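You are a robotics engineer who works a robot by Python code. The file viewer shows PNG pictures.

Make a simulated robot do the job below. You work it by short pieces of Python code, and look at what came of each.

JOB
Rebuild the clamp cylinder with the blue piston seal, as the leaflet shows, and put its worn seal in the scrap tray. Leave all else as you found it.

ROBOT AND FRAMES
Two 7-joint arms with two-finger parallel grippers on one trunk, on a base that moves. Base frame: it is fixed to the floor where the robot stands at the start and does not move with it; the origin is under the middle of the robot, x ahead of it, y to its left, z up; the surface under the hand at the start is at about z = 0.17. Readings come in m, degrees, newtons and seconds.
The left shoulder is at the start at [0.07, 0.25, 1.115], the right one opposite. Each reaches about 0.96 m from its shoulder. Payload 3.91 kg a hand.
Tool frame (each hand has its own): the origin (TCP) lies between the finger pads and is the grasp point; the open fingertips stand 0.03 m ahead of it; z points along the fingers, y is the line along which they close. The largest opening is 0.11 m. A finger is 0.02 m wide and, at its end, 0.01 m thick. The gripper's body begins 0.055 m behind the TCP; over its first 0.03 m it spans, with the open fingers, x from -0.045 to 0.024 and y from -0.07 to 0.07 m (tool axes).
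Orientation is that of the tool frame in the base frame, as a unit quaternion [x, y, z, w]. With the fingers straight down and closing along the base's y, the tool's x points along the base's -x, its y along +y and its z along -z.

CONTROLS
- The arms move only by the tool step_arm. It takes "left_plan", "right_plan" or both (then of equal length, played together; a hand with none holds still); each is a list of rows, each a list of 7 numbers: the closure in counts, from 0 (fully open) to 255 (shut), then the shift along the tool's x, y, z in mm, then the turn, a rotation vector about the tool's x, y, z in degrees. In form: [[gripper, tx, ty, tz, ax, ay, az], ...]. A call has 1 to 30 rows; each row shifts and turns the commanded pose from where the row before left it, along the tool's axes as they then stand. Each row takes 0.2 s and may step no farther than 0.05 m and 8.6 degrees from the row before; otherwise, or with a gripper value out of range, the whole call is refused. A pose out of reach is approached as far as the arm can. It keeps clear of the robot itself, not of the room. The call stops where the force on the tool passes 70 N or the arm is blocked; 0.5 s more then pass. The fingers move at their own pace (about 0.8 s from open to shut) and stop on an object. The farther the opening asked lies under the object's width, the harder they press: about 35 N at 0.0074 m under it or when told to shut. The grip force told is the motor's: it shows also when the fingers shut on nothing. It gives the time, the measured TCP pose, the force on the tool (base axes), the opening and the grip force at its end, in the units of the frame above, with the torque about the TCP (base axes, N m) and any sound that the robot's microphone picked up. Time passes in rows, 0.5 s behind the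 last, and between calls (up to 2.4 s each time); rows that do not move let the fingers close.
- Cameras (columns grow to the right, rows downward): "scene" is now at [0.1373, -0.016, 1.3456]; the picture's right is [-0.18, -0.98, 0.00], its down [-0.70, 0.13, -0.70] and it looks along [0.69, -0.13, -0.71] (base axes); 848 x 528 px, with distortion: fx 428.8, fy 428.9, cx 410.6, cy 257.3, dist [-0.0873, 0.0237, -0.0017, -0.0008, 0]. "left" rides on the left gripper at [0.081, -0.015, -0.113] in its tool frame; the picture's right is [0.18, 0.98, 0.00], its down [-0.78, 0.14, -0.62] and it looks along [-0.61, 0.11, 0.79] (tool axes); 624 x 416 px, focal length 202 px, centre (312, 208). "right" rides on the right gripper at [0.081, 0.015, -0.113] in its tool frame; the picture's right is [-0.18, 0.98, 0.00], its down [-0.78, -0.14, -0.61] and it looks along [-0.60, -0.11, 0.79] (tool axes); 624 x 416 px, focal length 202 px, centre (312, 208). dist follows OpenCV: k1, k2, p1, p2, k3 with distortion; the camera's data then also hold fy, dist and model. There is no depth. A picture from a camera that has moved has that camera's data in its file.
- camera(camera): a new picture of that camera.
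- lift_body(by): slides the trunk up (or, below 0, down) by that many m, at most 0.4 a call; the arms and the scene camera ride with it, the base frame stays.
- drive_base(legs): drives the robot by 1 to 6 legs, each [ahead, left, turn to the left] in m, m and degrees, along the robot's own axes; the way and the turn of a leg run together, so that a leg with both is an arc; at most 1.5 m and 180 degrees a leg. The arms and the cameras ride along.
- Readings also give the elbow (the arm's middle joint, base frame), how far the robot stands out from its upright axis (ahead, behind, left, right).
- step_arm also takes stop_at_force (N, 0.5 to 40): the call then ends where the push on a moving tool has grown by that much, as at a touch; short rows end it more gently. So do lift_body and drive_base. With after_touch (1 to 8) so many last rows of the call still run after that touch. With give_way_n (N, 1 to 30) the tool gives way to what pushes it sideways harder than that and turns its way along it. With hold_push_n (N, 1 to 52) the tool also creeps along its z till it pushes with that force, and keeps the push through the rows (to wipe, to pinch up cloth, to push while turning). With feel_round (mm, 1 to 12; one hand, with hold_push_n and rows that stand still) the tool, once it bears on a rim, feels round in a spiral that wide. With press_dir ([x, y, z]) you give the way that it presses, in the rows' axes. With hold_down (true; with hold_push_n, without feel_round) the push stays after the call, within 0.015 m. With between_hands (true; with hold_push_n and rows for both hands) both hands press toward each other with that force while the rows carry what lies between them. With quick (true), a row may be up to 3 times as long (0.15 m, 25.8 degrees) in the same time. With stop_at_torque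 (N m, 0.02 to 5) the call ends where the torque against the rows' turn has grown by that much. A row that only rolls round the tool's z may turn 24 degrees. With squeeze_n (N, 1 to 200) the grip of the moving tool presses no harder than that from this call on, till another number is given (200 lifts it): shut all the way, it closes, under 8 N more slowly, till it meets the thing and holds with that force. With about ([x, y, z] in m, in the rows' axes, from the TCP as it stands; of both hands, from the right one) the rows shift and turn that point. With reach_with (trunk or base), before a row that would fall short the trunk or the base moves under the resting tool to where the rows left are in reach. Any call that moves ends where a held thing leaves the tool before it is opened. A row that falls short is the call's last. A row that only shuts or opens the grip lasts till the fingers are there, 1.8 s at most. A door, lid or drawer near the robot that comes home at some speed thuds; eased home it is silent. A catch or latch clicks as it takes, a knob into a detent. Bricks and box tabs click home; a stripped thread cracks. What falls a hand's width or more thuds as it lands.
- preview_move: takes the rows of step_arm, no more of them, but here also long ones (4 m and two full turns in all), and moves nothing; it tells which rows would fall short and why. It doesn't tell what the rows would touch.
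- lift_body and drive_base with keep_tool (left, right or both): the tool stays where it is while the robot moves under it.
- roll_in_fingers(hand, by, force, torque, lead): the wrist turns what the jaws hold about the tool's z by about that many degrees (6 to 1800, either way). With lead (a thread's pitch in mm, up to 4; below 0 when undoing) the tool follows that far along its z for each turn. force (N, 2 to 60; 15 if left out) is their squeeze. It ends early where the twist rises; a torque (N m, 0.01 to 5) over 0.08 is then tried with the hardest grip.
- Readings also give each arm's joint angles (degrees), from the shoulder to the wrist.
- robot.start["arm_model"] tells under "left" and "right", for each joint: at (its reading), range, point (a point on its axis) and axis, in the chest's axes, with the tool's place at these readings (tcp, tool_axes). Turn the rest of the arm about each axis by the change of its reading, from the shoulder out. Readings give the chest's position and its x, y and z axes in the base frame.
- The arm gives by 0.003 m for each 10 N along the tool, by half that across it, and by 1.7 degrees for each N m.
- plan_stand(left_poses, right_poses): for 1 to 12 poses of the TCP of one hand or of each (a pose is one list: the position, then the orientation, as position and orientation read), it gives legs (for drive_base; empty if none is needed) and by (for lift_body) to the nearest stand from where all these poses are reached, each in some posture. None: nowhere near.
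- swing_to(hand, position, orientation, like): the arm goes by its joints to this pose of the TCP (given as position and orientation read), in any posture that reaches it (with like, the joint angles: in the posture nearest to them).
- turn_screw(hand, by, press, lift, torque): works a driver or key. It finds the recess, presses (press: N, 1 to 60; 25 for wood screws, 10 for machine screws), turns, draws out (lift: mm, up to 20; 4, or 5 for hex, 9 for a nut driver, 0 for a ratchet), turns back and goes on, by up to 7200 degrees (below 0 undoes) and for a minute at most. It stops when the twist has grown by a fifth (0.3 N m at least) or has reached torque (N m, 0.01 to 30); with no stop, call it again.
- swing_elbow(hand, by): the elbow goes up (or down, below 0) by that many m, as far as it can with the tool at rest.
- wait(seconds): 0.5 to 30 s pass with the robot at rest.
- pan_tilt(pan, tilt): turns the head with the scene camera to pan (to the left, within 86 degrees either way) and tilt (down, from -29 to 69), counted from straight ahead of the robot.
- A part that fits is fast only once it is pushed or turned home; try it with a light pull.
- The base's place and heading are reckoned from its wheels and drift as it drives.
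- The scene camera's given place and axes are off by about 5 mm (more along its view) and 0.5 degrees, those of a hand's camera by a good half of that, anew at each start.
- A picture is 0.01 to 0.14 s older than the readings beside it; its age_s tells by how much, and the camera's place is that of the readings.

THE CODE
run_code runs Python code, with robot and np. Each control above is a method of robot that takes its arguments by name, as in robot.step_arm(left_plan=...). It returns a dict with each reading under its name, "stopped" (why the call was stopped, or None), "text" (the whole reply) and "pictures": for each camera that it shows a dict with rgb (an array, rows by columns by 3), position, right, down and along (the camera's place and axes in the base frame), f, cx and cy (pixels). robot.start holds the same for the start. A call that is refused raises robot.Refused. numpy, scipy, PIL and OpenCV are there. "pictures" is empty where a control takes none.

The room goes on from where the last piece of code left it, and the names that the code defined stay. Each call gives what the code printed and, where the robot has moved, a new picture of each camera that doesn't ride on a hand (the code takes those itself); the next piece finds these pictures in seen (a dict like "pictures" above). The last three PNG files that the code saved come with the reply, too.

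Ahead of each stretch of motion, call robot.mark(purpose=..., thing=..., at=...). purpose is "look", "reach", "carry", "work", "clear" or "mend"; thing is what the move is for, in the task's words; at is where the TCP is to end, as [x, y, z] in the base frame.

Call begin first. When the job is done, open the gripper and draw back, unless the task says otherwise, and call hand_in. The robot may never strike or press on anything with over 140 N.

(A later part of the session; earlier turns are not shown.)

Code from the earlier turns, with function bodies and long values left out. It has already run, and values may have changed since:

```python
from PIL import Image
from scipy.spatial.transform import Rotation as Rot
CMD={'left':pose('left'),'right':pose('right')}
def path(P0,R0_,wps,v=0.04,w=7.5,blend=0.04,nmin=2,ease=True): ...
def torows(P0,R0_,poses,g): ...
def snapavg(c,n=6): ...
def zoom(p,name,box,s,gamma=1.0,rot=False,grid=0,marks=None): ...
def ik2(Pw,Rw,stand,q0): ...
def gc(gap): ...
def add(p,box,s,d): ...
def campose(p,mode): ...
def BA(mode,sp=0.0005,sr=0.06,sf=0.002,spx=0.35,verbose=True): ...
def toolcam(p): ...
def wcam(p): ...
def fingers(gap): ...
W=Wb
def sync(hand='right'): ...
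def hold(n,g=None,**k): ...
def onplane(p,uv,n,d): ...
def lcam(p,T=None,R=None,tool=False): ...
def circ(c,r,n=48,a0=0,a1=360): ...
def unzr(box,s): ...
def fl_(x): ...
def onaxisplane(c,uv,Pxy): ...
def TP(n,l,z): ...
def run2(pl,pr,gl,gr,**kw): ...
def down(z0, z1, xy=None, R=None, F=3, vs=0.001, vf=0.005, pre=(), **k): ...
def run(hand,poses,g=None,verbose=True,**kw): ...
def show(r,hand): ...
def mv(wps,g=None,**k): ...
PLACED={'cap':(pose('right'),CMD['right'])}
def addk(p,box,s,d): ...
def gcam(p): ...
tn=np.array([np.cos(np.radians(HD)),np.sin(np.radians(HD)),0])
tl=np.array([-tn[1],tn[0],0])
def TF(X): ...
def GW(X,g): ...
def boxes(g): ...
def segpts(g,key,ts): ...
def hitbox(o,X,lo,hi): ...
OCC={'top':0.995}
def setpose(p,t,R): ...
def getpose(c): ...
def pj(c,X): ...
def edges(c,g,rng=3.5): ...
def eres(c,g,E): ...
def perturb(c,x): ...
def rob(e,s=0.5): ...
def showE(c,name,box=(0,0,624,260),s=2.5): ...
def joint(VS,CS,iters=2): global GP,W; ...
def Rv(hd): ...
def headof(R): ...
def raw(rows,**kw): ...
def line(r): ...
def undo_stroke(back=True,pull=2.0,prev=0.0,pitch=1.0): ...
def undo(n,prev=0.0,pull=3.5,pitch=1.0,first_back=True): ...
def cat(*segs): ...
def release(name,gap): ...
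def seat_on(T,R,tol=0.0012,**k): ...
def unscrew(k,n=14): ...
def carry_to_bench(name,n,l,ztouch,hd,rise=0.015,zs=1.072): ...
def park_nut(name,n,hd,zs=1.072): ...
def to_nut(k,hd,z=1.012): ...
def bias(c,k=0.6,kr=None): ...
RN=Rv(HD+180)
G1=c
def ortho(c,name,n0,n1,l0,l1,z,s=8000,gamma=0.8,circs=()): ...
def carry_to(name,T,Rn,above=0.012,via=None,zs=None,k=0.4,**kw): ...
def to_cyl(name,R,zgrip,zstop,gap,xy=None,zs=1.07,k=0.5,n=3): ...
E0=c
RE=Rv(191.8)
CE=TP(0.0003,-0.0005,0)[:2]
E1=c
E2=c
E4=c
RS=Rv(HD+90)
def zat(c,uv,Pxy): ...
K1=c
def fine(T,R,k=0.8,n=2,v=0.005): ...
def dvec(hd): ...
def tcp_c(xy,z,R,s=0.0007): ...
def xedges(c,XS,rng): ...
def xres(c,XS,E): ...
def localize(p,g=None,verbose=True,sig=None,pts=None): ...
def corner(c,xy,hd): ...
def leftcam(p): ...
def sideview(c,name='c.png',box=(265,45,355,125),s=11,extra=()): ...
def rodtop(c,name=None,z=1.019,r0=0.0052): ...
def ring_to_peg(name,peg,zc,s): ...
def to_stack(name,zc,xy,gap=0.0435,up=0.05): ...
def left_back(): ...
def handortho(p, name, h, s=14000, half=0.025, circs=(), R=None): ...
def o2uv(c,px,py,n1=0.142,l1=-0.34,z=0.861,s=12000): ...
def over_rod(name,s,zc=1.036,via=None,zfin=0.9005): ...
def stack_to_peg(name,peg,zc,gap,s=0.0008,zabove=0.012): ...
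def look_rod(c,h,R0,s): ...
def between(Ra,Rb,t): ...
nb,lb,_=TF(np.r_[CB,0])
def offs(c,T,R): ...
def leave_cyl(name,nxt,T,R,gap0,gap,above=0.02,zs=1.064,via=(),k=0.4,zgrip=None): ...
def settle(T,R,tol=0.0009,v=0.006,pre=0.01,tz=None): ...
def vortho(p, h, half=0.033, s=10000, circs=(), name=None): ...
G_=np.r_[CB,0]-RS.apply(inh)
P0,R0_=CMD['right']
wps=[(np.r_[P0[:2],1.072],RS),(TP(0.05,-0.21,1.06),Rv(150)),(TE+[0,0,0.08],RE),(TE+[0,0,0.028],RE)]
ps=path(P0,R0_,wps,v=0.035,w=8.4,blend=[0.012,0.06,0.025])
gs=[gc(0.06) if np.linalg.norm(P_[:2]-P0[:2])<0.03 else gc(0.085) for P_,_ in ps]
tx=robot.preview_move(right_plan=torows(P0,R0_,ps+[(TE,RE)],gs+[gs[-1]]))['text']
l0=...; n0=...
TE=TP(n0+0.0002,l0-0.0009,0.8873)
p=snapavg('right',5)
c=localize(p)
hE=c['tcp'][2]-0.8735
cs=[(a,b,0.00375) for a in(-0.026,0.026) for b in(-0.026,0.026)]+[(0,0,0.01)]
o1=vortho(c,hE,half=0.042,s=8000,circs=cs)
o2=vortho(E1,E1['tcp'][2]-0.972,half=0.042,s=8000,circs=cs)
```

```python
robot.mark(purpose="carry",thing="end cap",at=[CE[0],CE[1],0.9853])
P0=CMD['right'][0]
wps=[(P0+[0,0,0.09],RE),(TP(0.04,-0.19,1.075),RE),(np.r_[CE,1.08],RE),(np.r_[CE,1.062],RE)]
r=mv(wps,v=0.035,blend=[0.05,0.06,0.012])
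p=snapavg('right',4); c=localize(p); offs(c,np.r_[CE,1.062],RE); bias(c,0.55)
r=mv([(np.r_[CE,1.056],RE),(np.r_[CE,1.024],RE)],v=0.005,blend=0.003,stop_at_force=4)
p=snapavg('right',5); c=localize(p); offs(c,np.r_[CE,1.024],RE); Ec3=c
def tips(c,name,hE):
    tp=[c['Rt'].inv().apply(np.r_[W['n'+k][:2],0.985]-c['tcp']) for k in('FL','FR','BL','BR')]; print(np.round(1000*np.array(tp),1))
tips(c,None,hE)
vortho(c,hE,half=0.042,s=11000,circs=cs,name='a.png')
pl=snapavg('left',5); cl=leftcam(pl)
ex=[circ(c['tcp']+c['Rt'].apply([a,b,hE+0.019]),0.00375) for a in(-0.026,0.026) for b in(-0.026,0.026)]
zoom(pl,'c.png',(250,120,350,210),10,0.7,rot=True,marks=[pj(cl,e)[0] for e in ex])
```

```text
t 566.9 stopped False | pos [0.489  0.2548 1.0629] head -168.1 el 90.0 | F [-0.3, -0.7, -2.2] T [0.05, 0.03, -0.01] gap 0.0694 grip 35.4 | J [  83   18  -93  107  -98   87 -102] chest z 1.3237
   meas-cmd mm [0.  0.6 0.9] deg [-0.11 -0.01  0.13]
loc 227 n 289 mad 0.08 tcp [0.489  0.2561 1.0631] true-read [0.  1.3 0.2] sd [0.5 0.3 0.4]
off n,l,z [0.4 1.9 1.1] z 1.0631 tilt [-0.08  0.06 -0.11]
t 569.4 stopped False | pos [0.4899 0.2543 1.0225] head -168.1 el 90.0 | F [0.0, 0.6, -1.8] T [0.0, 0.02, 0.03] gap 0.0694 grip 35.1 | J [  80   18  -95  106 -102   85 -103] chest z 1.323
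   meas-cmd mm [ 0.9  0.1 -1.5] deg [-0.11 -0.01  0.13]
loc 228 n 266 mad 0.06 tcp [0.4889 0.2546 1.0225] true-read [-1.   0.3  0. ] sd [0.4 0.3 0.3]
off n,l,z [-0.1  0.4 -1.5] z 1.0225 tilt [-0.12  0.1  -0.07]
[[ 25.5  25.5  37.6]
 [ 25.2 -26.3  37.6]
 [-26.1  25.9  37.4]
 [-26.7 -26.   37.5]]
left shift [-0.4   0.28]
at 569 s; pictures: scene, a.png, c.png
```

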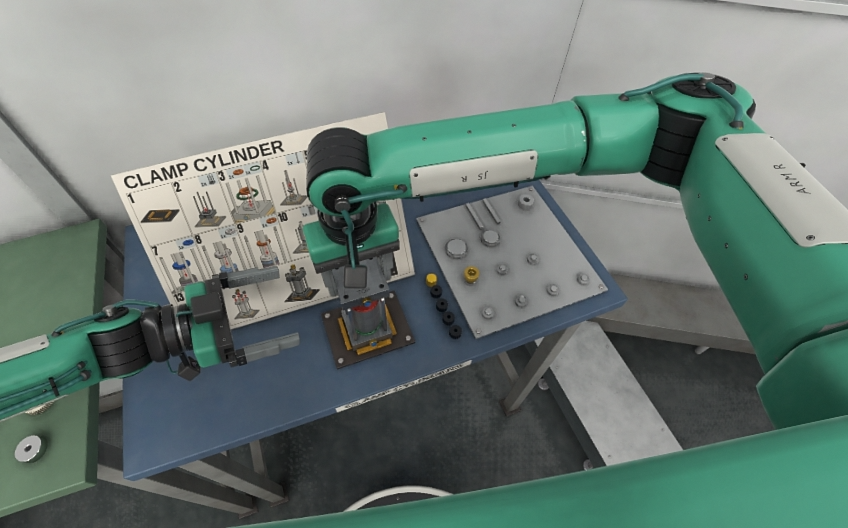

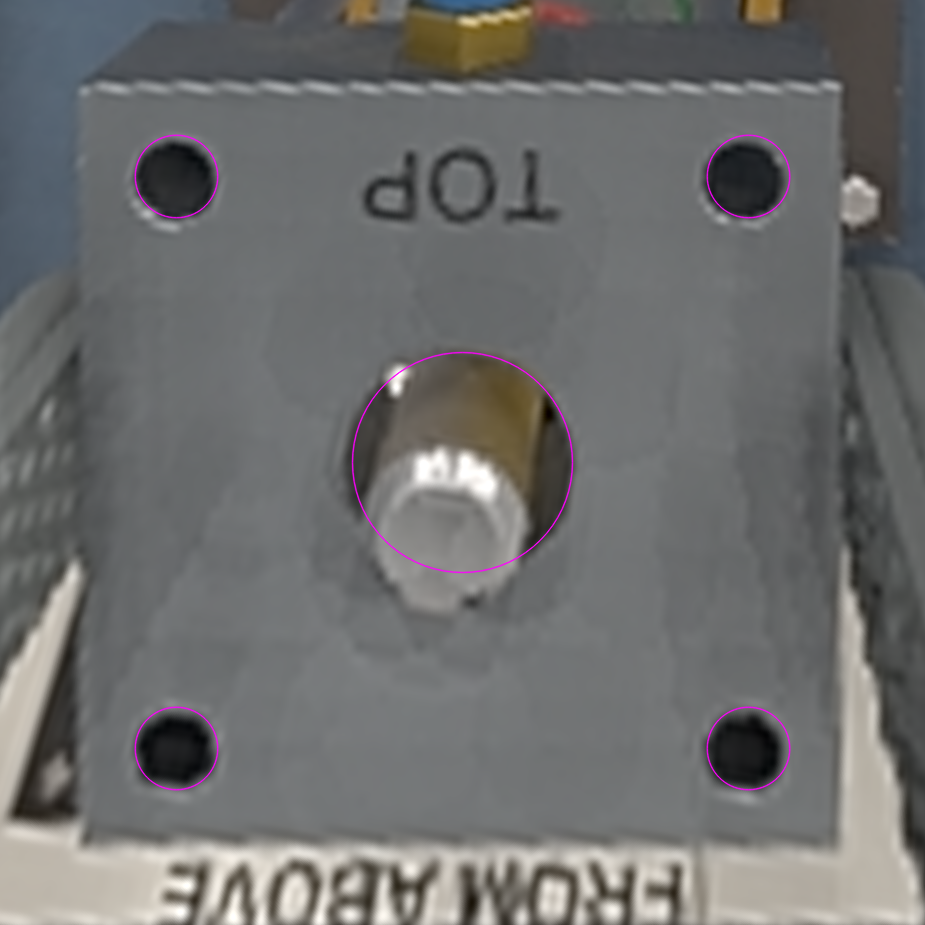

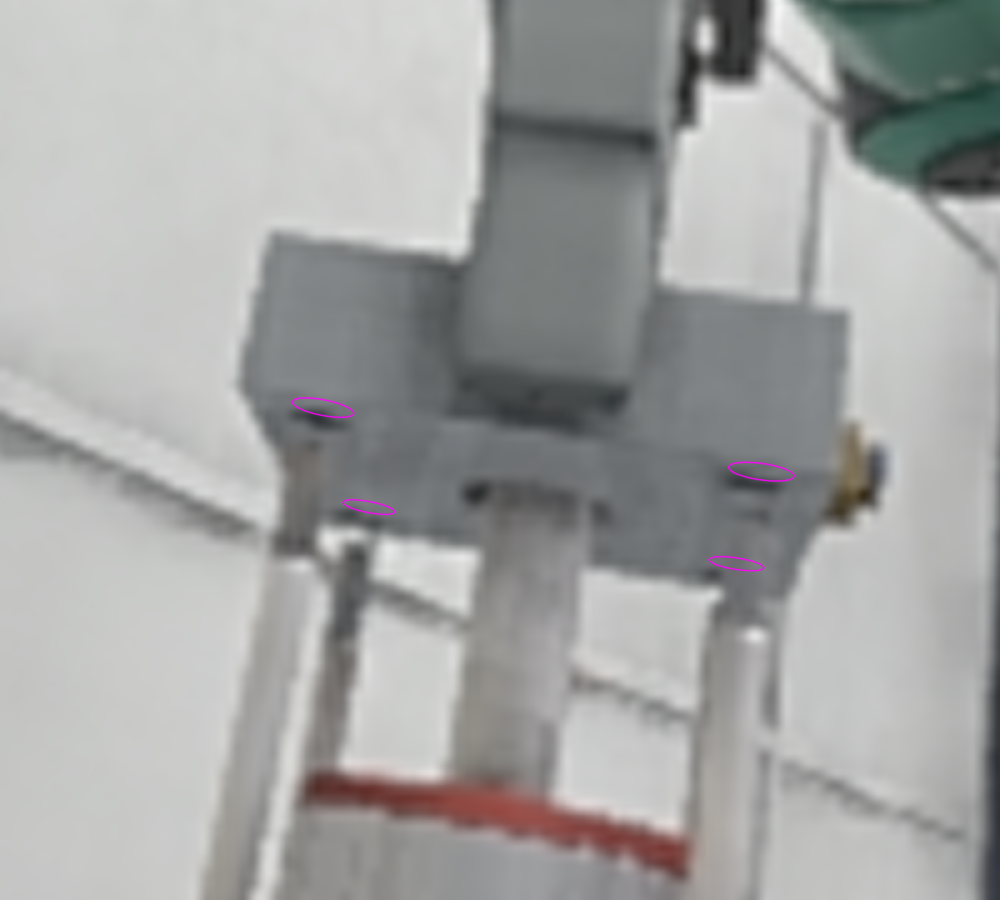

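```python
print(bias(c,0.7))
RE2=Rv(192.0); G_=np.r_[CE,0]+0.0002*tn
P0,R0_=CMD['right']
zs=list(np.arange(1.021,1.003,-0.0015))+list(np.arange(1.002,0.990,-0.003))+list(np.arange(0.990,0.9815,-0.0012))
r=run('right',[(np.r_[G_[:2],z],RE2) for z in zs],stop_at_force=5)
OCC['top']=0.995
p=snapavg('right',5); c=localize(p); offs(c,np.r_[CE,0.9853],RE2); Ec4=c
o1=vortho(c,hE,half=0.042,s=8000,circs=cs); o2=vortho(E1,E1['tcp'][2]-0.972,half=0.042,s=8000,circs=cs)
Image.fromarray(np.hstack([o1,o2])).save('a.png')
zoom(snapavg('left',5),'c.png',(250,100,350,190),10,0.7,rot=True)
```

```text
[-0.14  0.38 -1.45 -0.12  0.1  -0.07]
t 572.7 stopped True | pos [0.4902 0.2533 1.0063] head -168.0 el 89.9 | F [0.6, 0.7, -2.9] T [0.02, -0.01, 0.02] gap 0.0694 grip 35.3 | J [  79   18  -96  105 -103   84 -103] chest z 1.3229
   >> stopped in row 14 (right hand): the force on the tool changed by as much as was asked; the commanded pose now lies on the row's line, as far along as the tool got
   meas-cmd mm [ 1.  -0.9  0. ] deg [-0.13  0.1   0.05]
loc 230 n 254 mad 0.06 tcp [0.4888 0.2536 1.0057] true-read [-1.4  0.3 -0.6] sd [0.4 0.3 0.3]
off n,l,z [-0.3 -0.5 20.4] z 1.0057 tilt [-0.13  0.18 -0.25]
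at 573 s; pictures: scene, a.png, c.png
```

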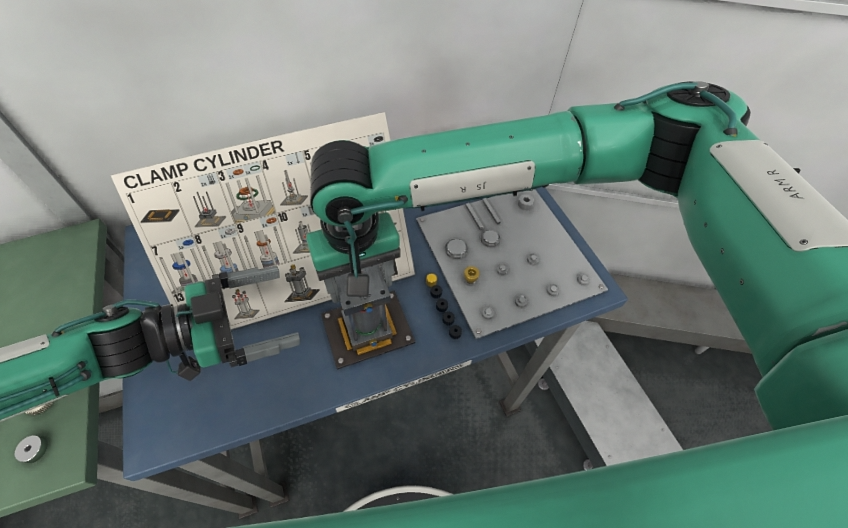

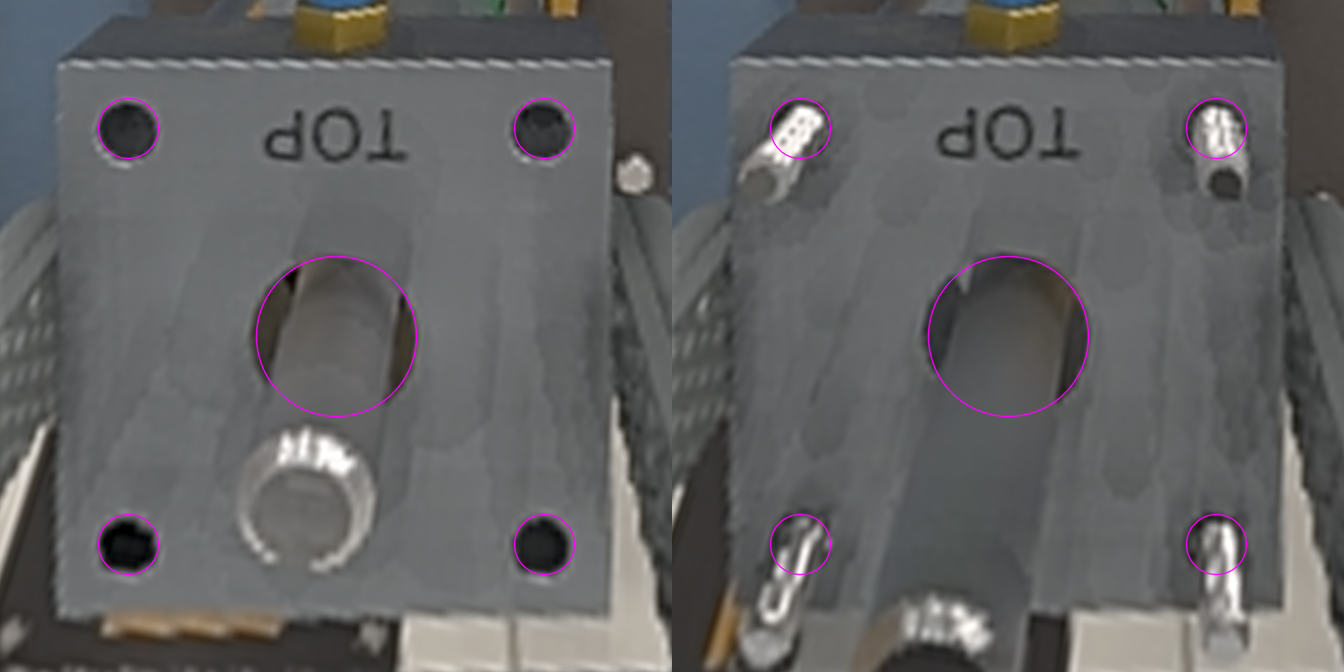

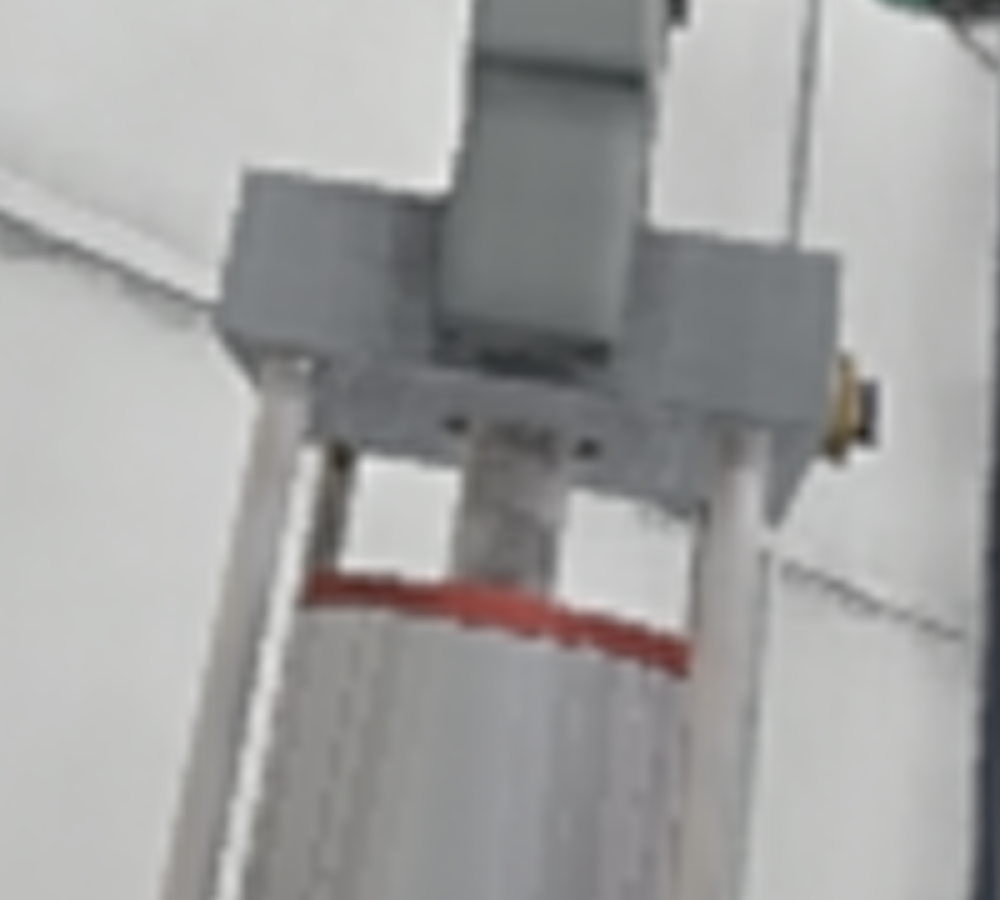

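```python
P0,R0_=CMD['right']; P1=P0+0.0005*tn+0.0008*tl; R1_=Rot.from_euler('z',0.3,degrees=True)*R0_
zs=[0.0008,0.0008]+list(np.arange(0,-0.007,-0.001))+list(np.arange(-0.008,-0.017,-0.002))+list(np.arange(-0.017,-0.0245,-0.0012))
r=run('right',[(P1+[0,0,z],R1_) for z in zs],stop_at_force=5)
p=snapavg('right',5); c=localize(p); offs(c,np.r_[CE,0.9853],RE2); Ec4=c
o1=vortho(c,hE,half=0.042,s=8000,circs=cs); o2=vortho(E1,E1['tcp'][2]-0.972,half=0.042,s=8000,circs=cs)
Image.fromarray(np.hstack([o1,o2])).save('a.png')
zoom(snapavg('left',5),'c.png',(250,100,350,190),10,0.7,rot=True)
```

```text
t 574.3 stopped True | pos [0.4902 0.252  1.0057] head -167.6 el 89.9 | F [0.0, -0.1, -1.5] T [-0.06, 0.03, 0.0] gap 0.0694 grip 34.9 | J [  79   18  -96  105 -103   84 -104] chest z 1.323
   >> stopped in row 5 (right hand): the force on the tool changed by as much as was asked; the commanded pose now lies on the row's line, as far along as the tool got
   meas-cmd mm [ 1.  -2.2 -0.6] deg [-0.24  0.09  0.4 ]
loc 232 n 254 mad 0.06 tcp [0.4897 0.2541 1.0055] true-read [-0.5  2.1 -0.2] sd [0.4 0.3 0.3]
off n,l,z [ 0.7 -0.2 20.2] z 1.0055 tilt [-0.19  0.14  0.2 ]
at 574 s; pictures: scene, a.png, c.png
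```

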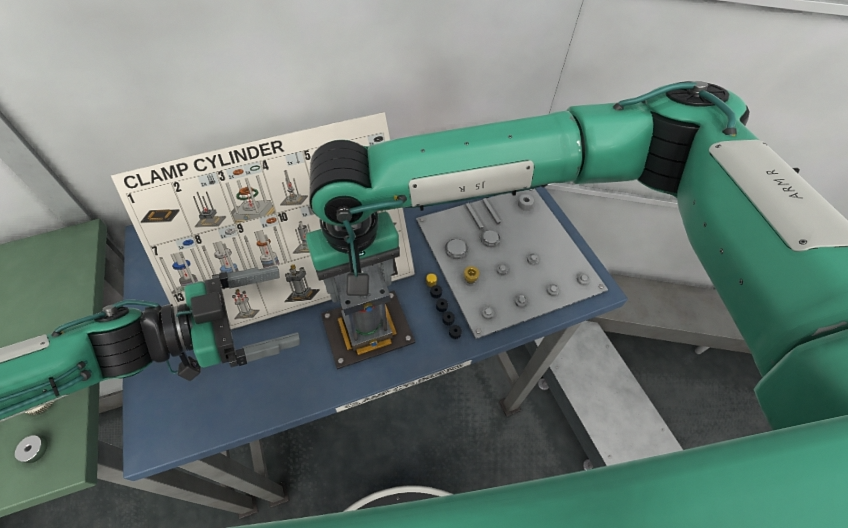

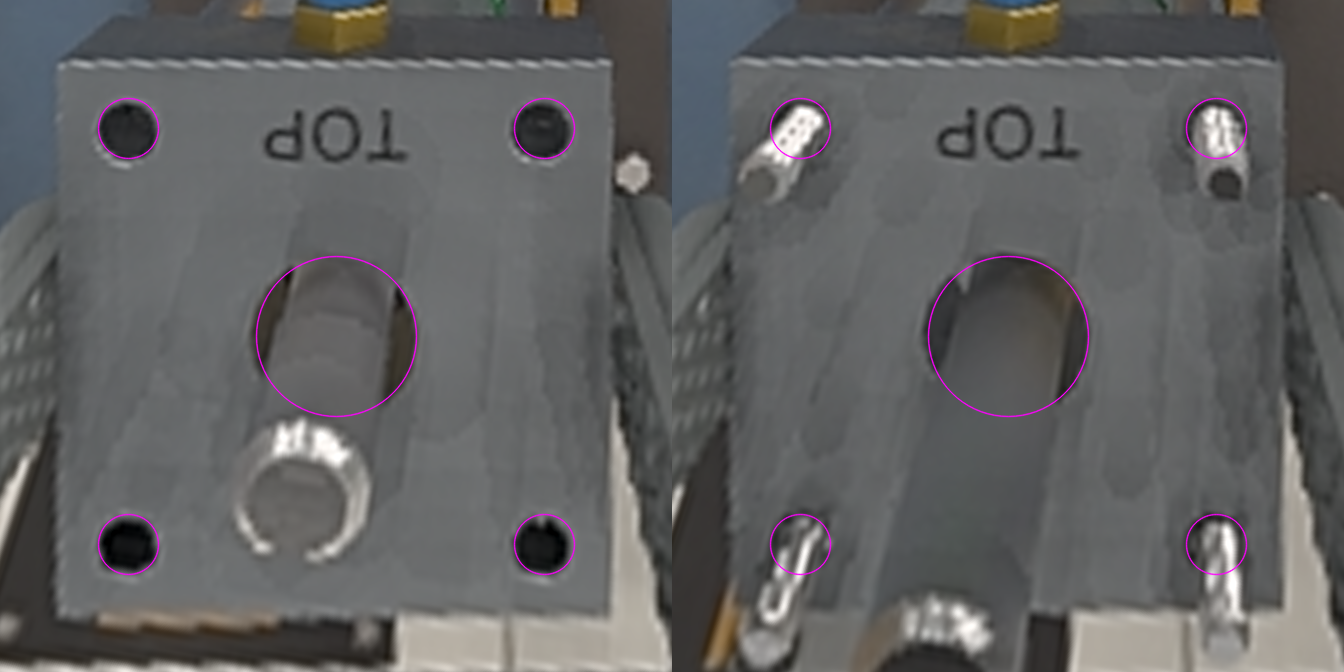

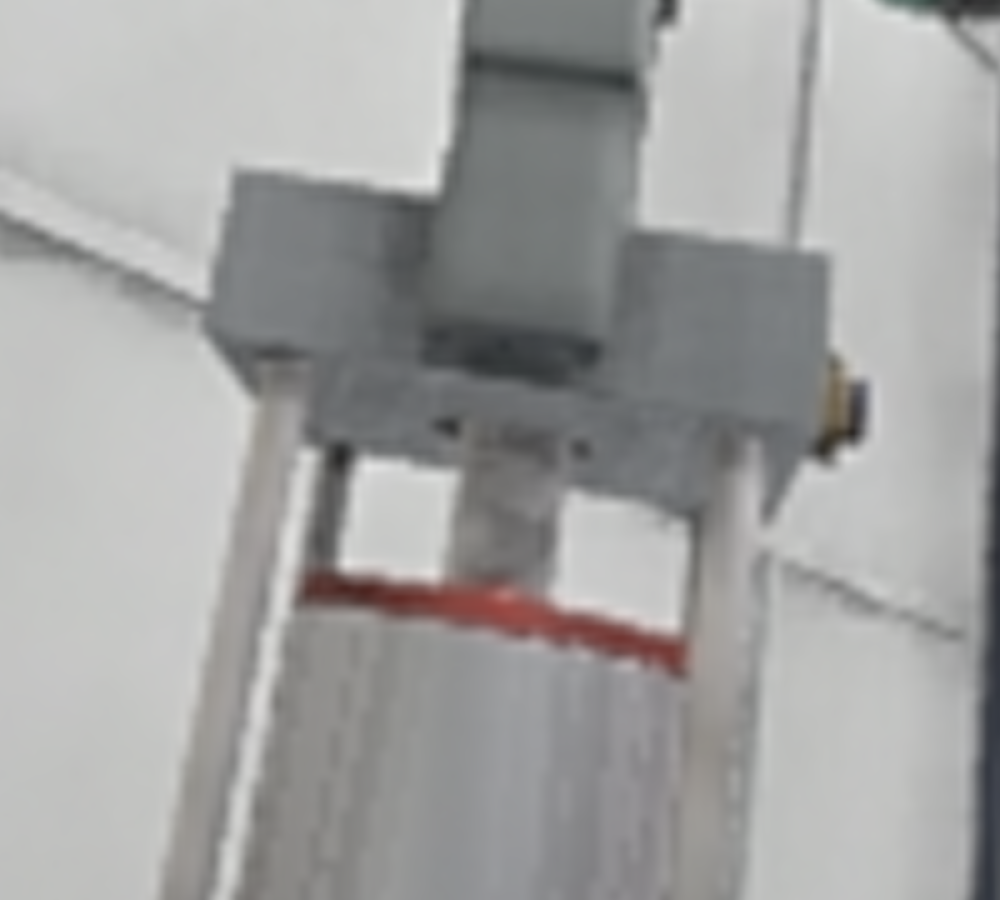

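```python
P0,R0_=CMD['right']; P1=P0-0.0004*tn+0.0005*tl+[0,0,0.0006]; R1_=Rot.from_euler('z',-0.15,degrees=True)*R0_
r=run('right',[(P1,R1_)]*2)
p=snapavg('right',8); c=localize(p); offs(c,np.r_[CE,0.9853],RE2); Ec5=c
for nm,q in(('E0',E0),('E1',E1),('E2',E2),('Ec3',Ec3),('Ec4',Ec4)): print(nm,end=' '); offs(q,np.r_[CE,0.9853],RE2)
pl=snapavg('left',10)
o1=zoom(pl,'c.png',(310,140,335,165),22,0.55,rot=True); o2=zoom(pl,'c.png',(265,134,290,159),22,0.55,rot=True)
Image.fromarray(np.hstack([o1,o2])).save('c.png')
zoom(p,'a.png',(240,60,390,240),6,0.7)
```

```text
t 575.1 stopped False | pos [0.4887 0.2524 1.006 ] head -167.5 el 89.9 | F [1.1, -0.4, -2.5] T [0.01, -0.04, 0.0] gap 0.0694 grip 35.2 | J [  79   18  -96  105 -103   84 -104] chest z 1.323
   meas-cmd mm [ 0.  -2.2 -0.9] deg [-0.24  0.09  0.67]
loc 234 n 254 mad 0.06 tcp [0.4886 0.2544 1.006 ] true-read [-0.1  2.  -0. ] sd [0.4 0.3 0.3]
off n,l,z [-0.3  0.3 20.7] z 1.0060 tilt [-0.16  0.15  0.25]
E0 off n,l,z [ 0.4  1.4 25.2] z 1.0105 tilt [-0.03 -0.1   0.24]
E1 off n,l,z [-0.1  0.   1. ] z 0.9863 tilt [-0.32  0.01 -0.3 ]
E2 off n,l,z [ 0.3 -0.4 13.6] z 0.9989 tilt [-0.2   0.1  -0.24]
Ec3 off n,l,z [-0.1  0.4 37.2] z 1.0225 tilt [-0.12  0.1  -0.27]
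Ec4 off n,l,z [ 0.7 -0.2 20.2] z 1.0055 tilt [-0.19  0.14  0.2 ]
at 575 s; pictures: scene, c.png, a.png
```

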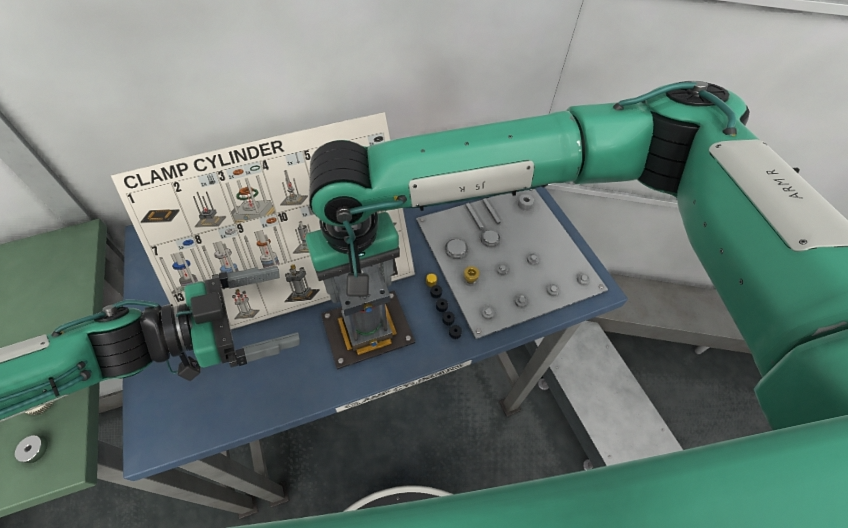

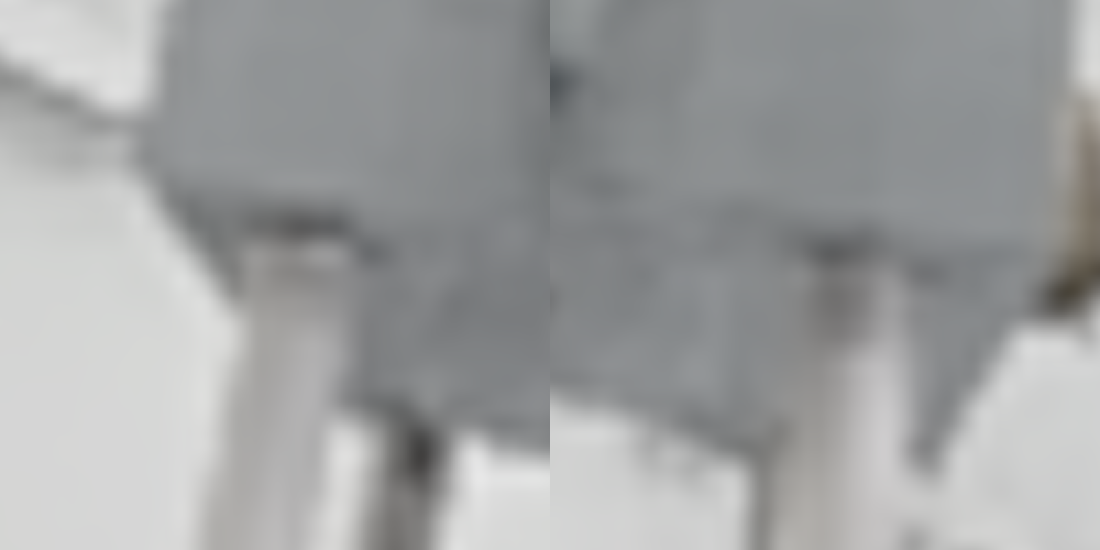

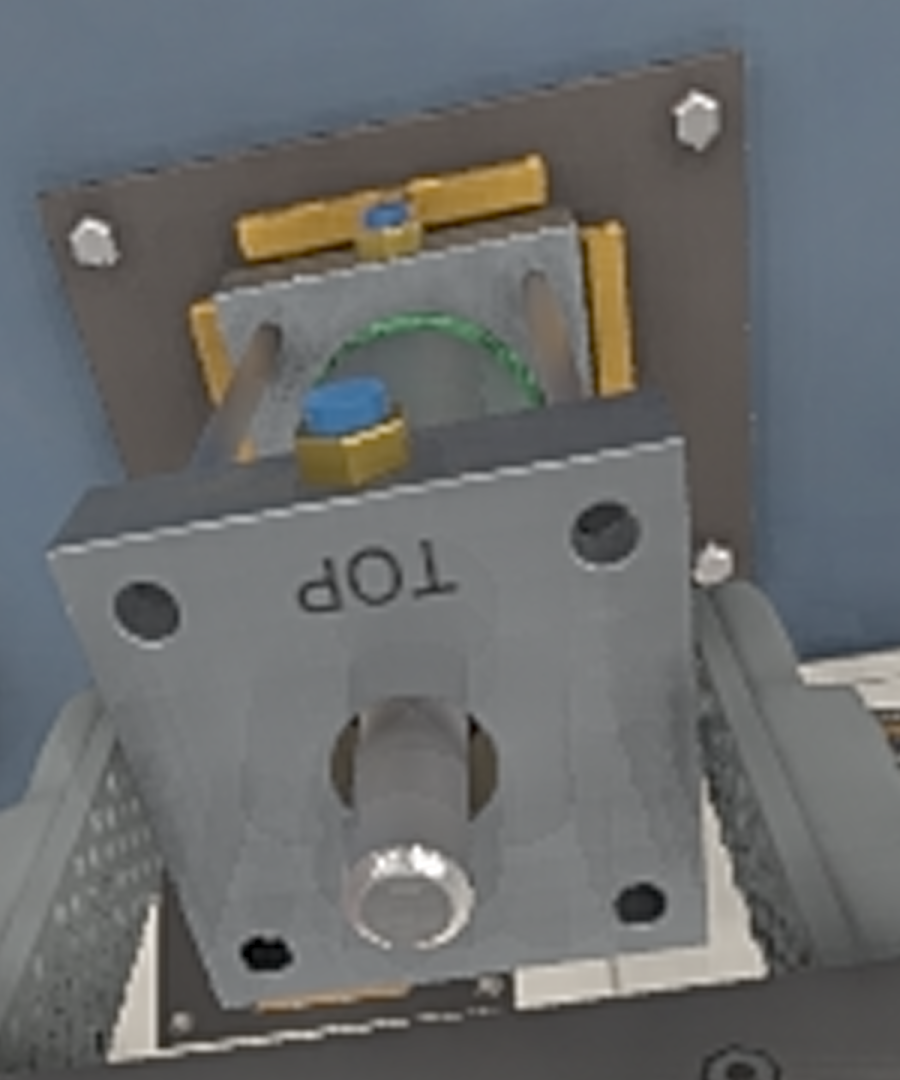

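```python
r=hold(4,hold_push_n=7,feel_round=2)
print(r['text'][-700:])
p=snapavg('right',5); c=localize(p); offs(c,np.r_[CE,0.9853],RE2); Ec6=c
o1=vortho(c,hE,half=0.042,s=8000,circs=cs); o2=vortho(E1,E1['tcp'][2]-0.972,half=0.042,s=8000,circs=cs)
Image.fromarray(np.hstack([o1,o2])).save('a.png')
zoom(snapavg('left',5),'c.png',(250,100,350,190),10,0.7,rot=True)
```

```text
t 579.6 stopped True | pos [0.4885 0.2544 0.9844] head -167.7 el 89.7 | F [0.8, 0.9, -0.6] T [0.03, -0.03, 0.01] gap 0.0694 grip 35.0 | J [  77   17  -98  104 -105   82 -104] chest z 1.3229
   >> the right tool went since the first touch: [-0.0005, 0.0011, -0.0203]
   >> stopped in row 4 (right hand): it sank and bears again, or is held from two sides; the commanded pose is now the measured one
   meas-cmd mm [0. 0. 0.] deg [0. 0. 0.]

right_finger_gap: 0.0694
right_grip_force: 35.0
right_joint angles: [77.1, 17.0, -97.8, 103.7, -105.0, 82.4, -103.6]
right_elbow: [0.457, -0.1111, 1.2312]
right joints allow a turn about the tool's z of: [290.0, -70.0]
the right tool went since the first touch: [-0.0005, 0.0011, -0.0203]
trunk travel left (down, up): [-0.758, 0.182]
robot x, y, heading: [0.0087, 0.2388, -0.3]
stands out: [0.535, 0.29, 0.676, 0.411]
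chest position: [0.0122, 0.2408, 1.3229]
chest axes: [[1.0, -0.0013, -0.0036], [0.0013, 1.0, -0.0011], [0.0036, 0.0011, 1.0]]
head pan, tilt: [-8.0, 55.0]
stopped in row 4 (right hand): it sank and bears again, or is held from two sides; the commanded pose is now the measured one
loc 236 n 234 mad 0.06 tcp [0.4883 0.2549 0.985 ] true-read [-0.2  0.5  0.6] sd [0.4 0.3 0.3]
off n,l,z [-0.5  0.9 -0.3] z 0.9850 tilt [-0.5   0.14  0.08]
at 580 s; pictures: scene, a.png, c.png
```

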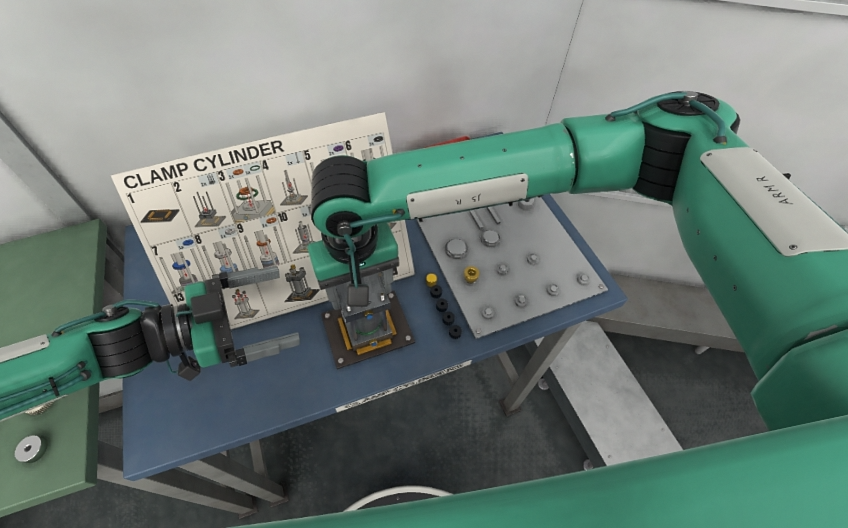

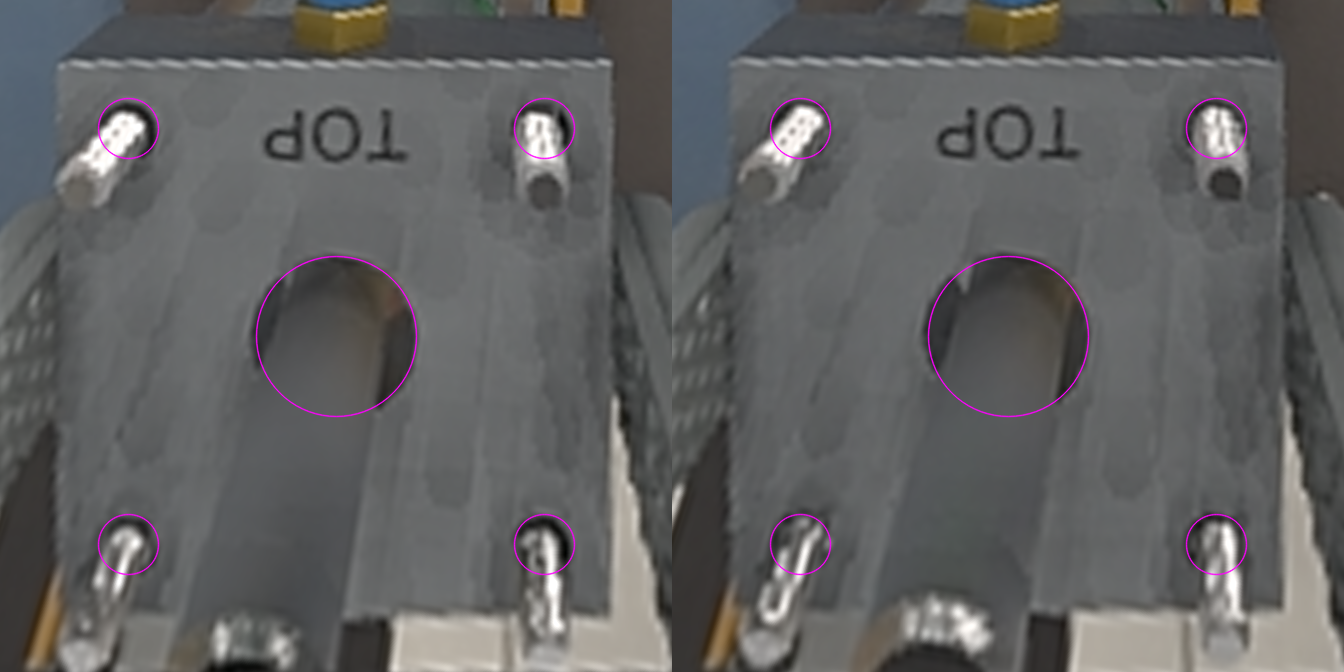

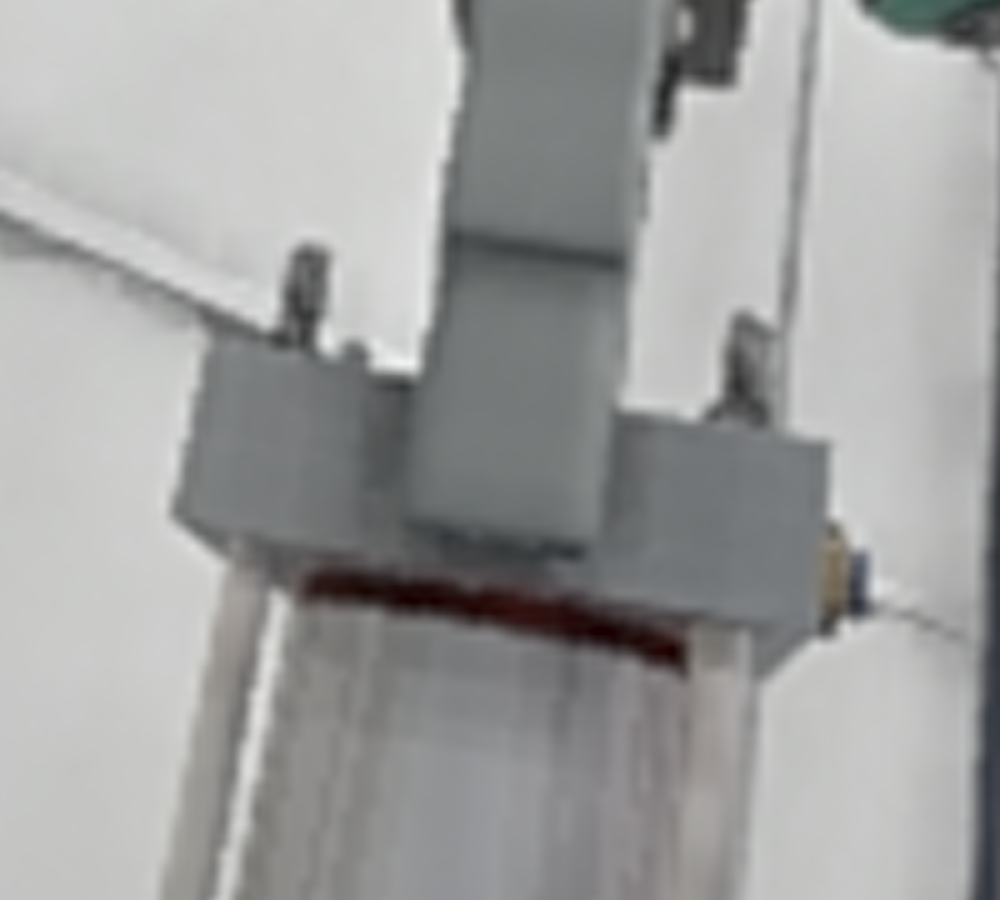

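```python
P0,R0_=CMD['right']
r=run('right',[(P0+0.0005*tn-0.0007*tl,R0_)]*2,verbose=False)
p=snapavg('right',5); c=localize(p); offs(c,np.r_[CE,0.9853],RE2); bias(c,0.7)
TG=np.array([0.5584,0.054,0.8971])
c=leave_cyl('end cap','brass gland',TG,RN,0.084,0.041,above=0.022)
n0,l0,_=TF(TG); print(n0,l0)
o1=ortho(c,None,n0-0.022,n0+0.022,l0-0.022,l0+0.022,0.873,s=15000,circs=[(n0,l0,0.014),(n0,l0,0.0075)])
o2=ortho(PLACED['brass gland']['c'],None,n0-0.022,n0+0.022,l0-0.022,l0+0.022,0.873,s=15000,circs=[(n0,l0,0.014),(n0,l0,0.0075)])
Image.fromarray(np.hstack([o1,o2])).save('a.png')
zoom(snapavg('left',5),'c.png',(250,100,350,210),9,0.7,rot=True)
```

```text
loc 238 n 233 mad 0.07 tcp [0.4888 0.2543 0.985 ] true-read [-1.1  0.9  0.7] sd [0.4 0.3 0.3]
off n,l,z [-0.1  0.2 -0.3] z 0.9850 tilt [-0.49  0.17  0.08]
t 584.4 stopped False | pos [0.559  0.0558 0.9166] head -167.7 el 90.0 | F [0.2, -0.4, -1.2] T [-0.04, 0.03, 0.02] gap 0.0414 grip 0.1 | J [  72   40  -98  100 -108   73 -129] chest z 1.3224
   meas-cmd mm [ 0.6  1.8 -2.5] deg [0.11 0.01 0.19]
loc 239 n 251 mad 0.15 tcp [0.5585 0.0547 0.9168] true-read [-0.5 -1.1  0.2] sd [0.2 0.2 0.1]
bias [ 0.11  0.73 -2.29  0.26  0.01  0.09]
0.026199786207244086 -0.2107746929844632
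at 584 s; pictures: scene, a.png, c.png
```

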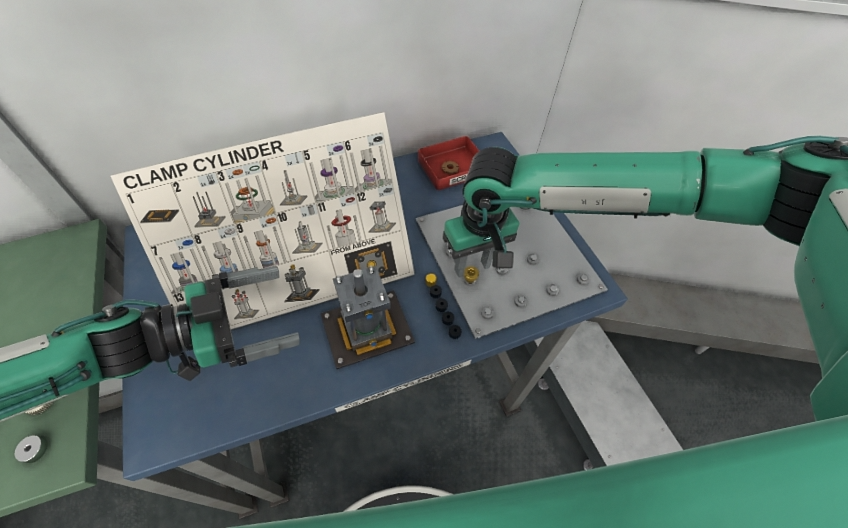

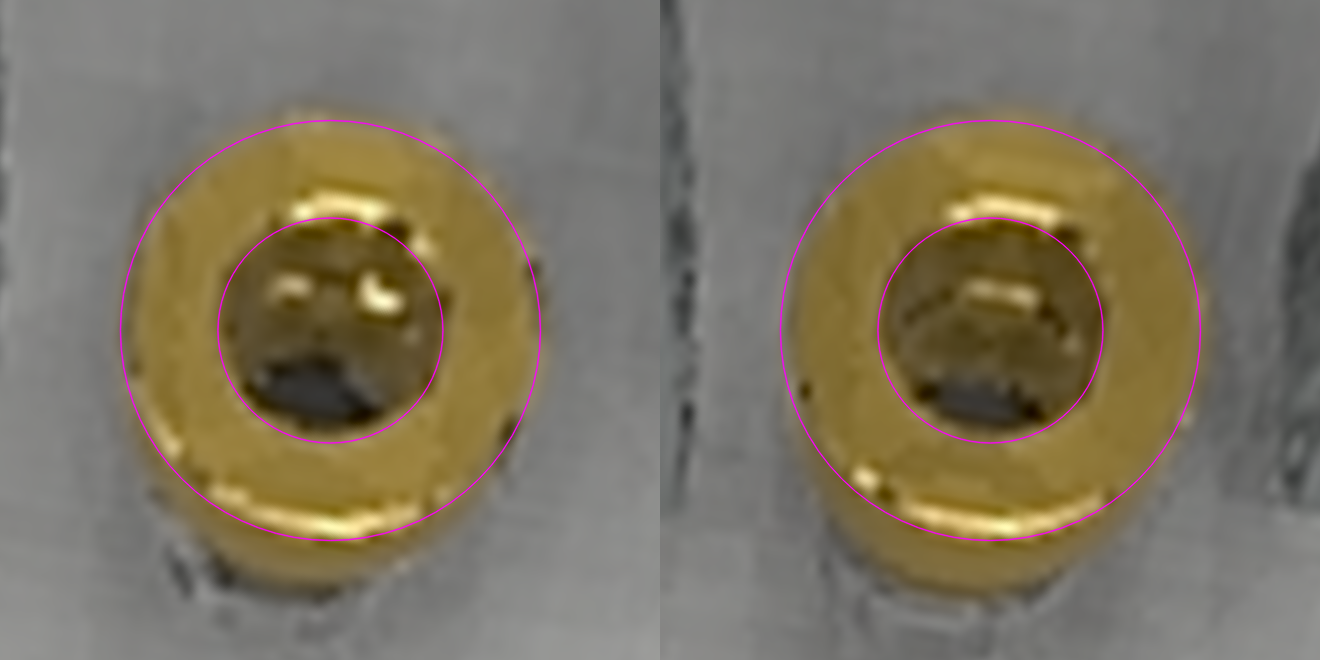

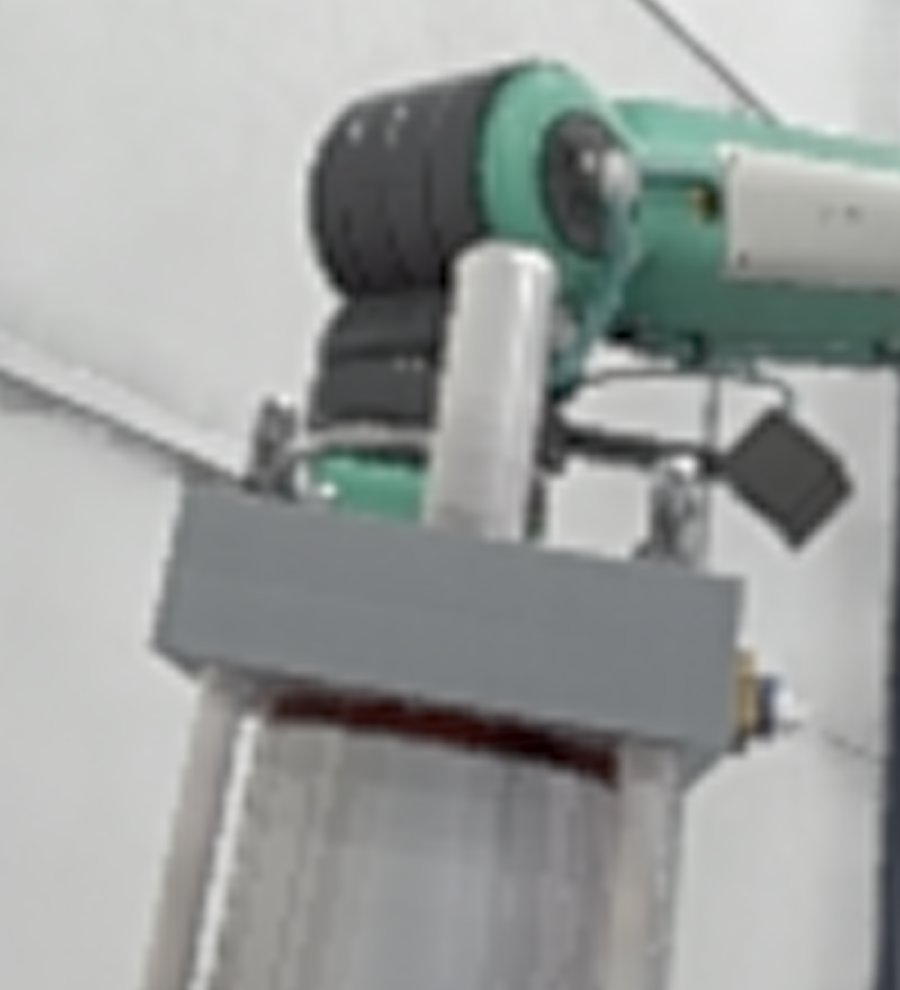

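```python
TG=TP(n0+0.0004,l0-0.0002,0.8974)
c=settle(TG,RN,tol=0.0013,tz=0.0009,pre=0.01)
r=hold(1,g=255,squeeze_n=20); p=snapavg('right',5); c=localize(p); offs(c,TG,RN); Gl1=c
hG=c['tcp'][2]-0.873; print(hG,G1['tcp'][2]-0.980)
cs2=[(0,0,0.014),(0,0,0.0075)]
o1=vortho(c,hG,half=0.022,s=15000,circs=cs2); o2=vortho(G1,G1['tcp'][2]-0.980,half=0.022,s=15000,circs=cs2)
Image.fromarray(np.hstack([o1,o2])).save('a.png')
```

```text
off n,l,z [1.1 0.2 1. ] z 0.8984 tilt [0.3  0.01 0.08]
off n,l,z [-0.1  0.1  0.3] z 0.8977 tilt [-0.2   0.1   0.08]
t 588.7 stopped False | pos [0.5588 0.053  0.8977] head -167.8 el 90.0 | F [-0.9, -0.7, 1.0] T [0.03, 0.06, -0.02] gap 0.0271 grip 20.3 | J [  71   39  -99   98 -109   72 -129] chest z 1.3224
   meas-cmd mm [-0.  -0.9  0.3] deg [-0.34 -0.04  0.07]
loc 243 n 226 mad 0.11 tcp [0.5589 0.0541 0.8982] true-read [0.1 1.1 0.5] sd [0.2 0.2 0.1]
off n,l,z [0.1 0.2 0.8] z 0.8982 tilt [-0.3   0.    0.08]
0.02519859437428207 0.02399865025341308
at 589 s; pictures: scene, a.png
```

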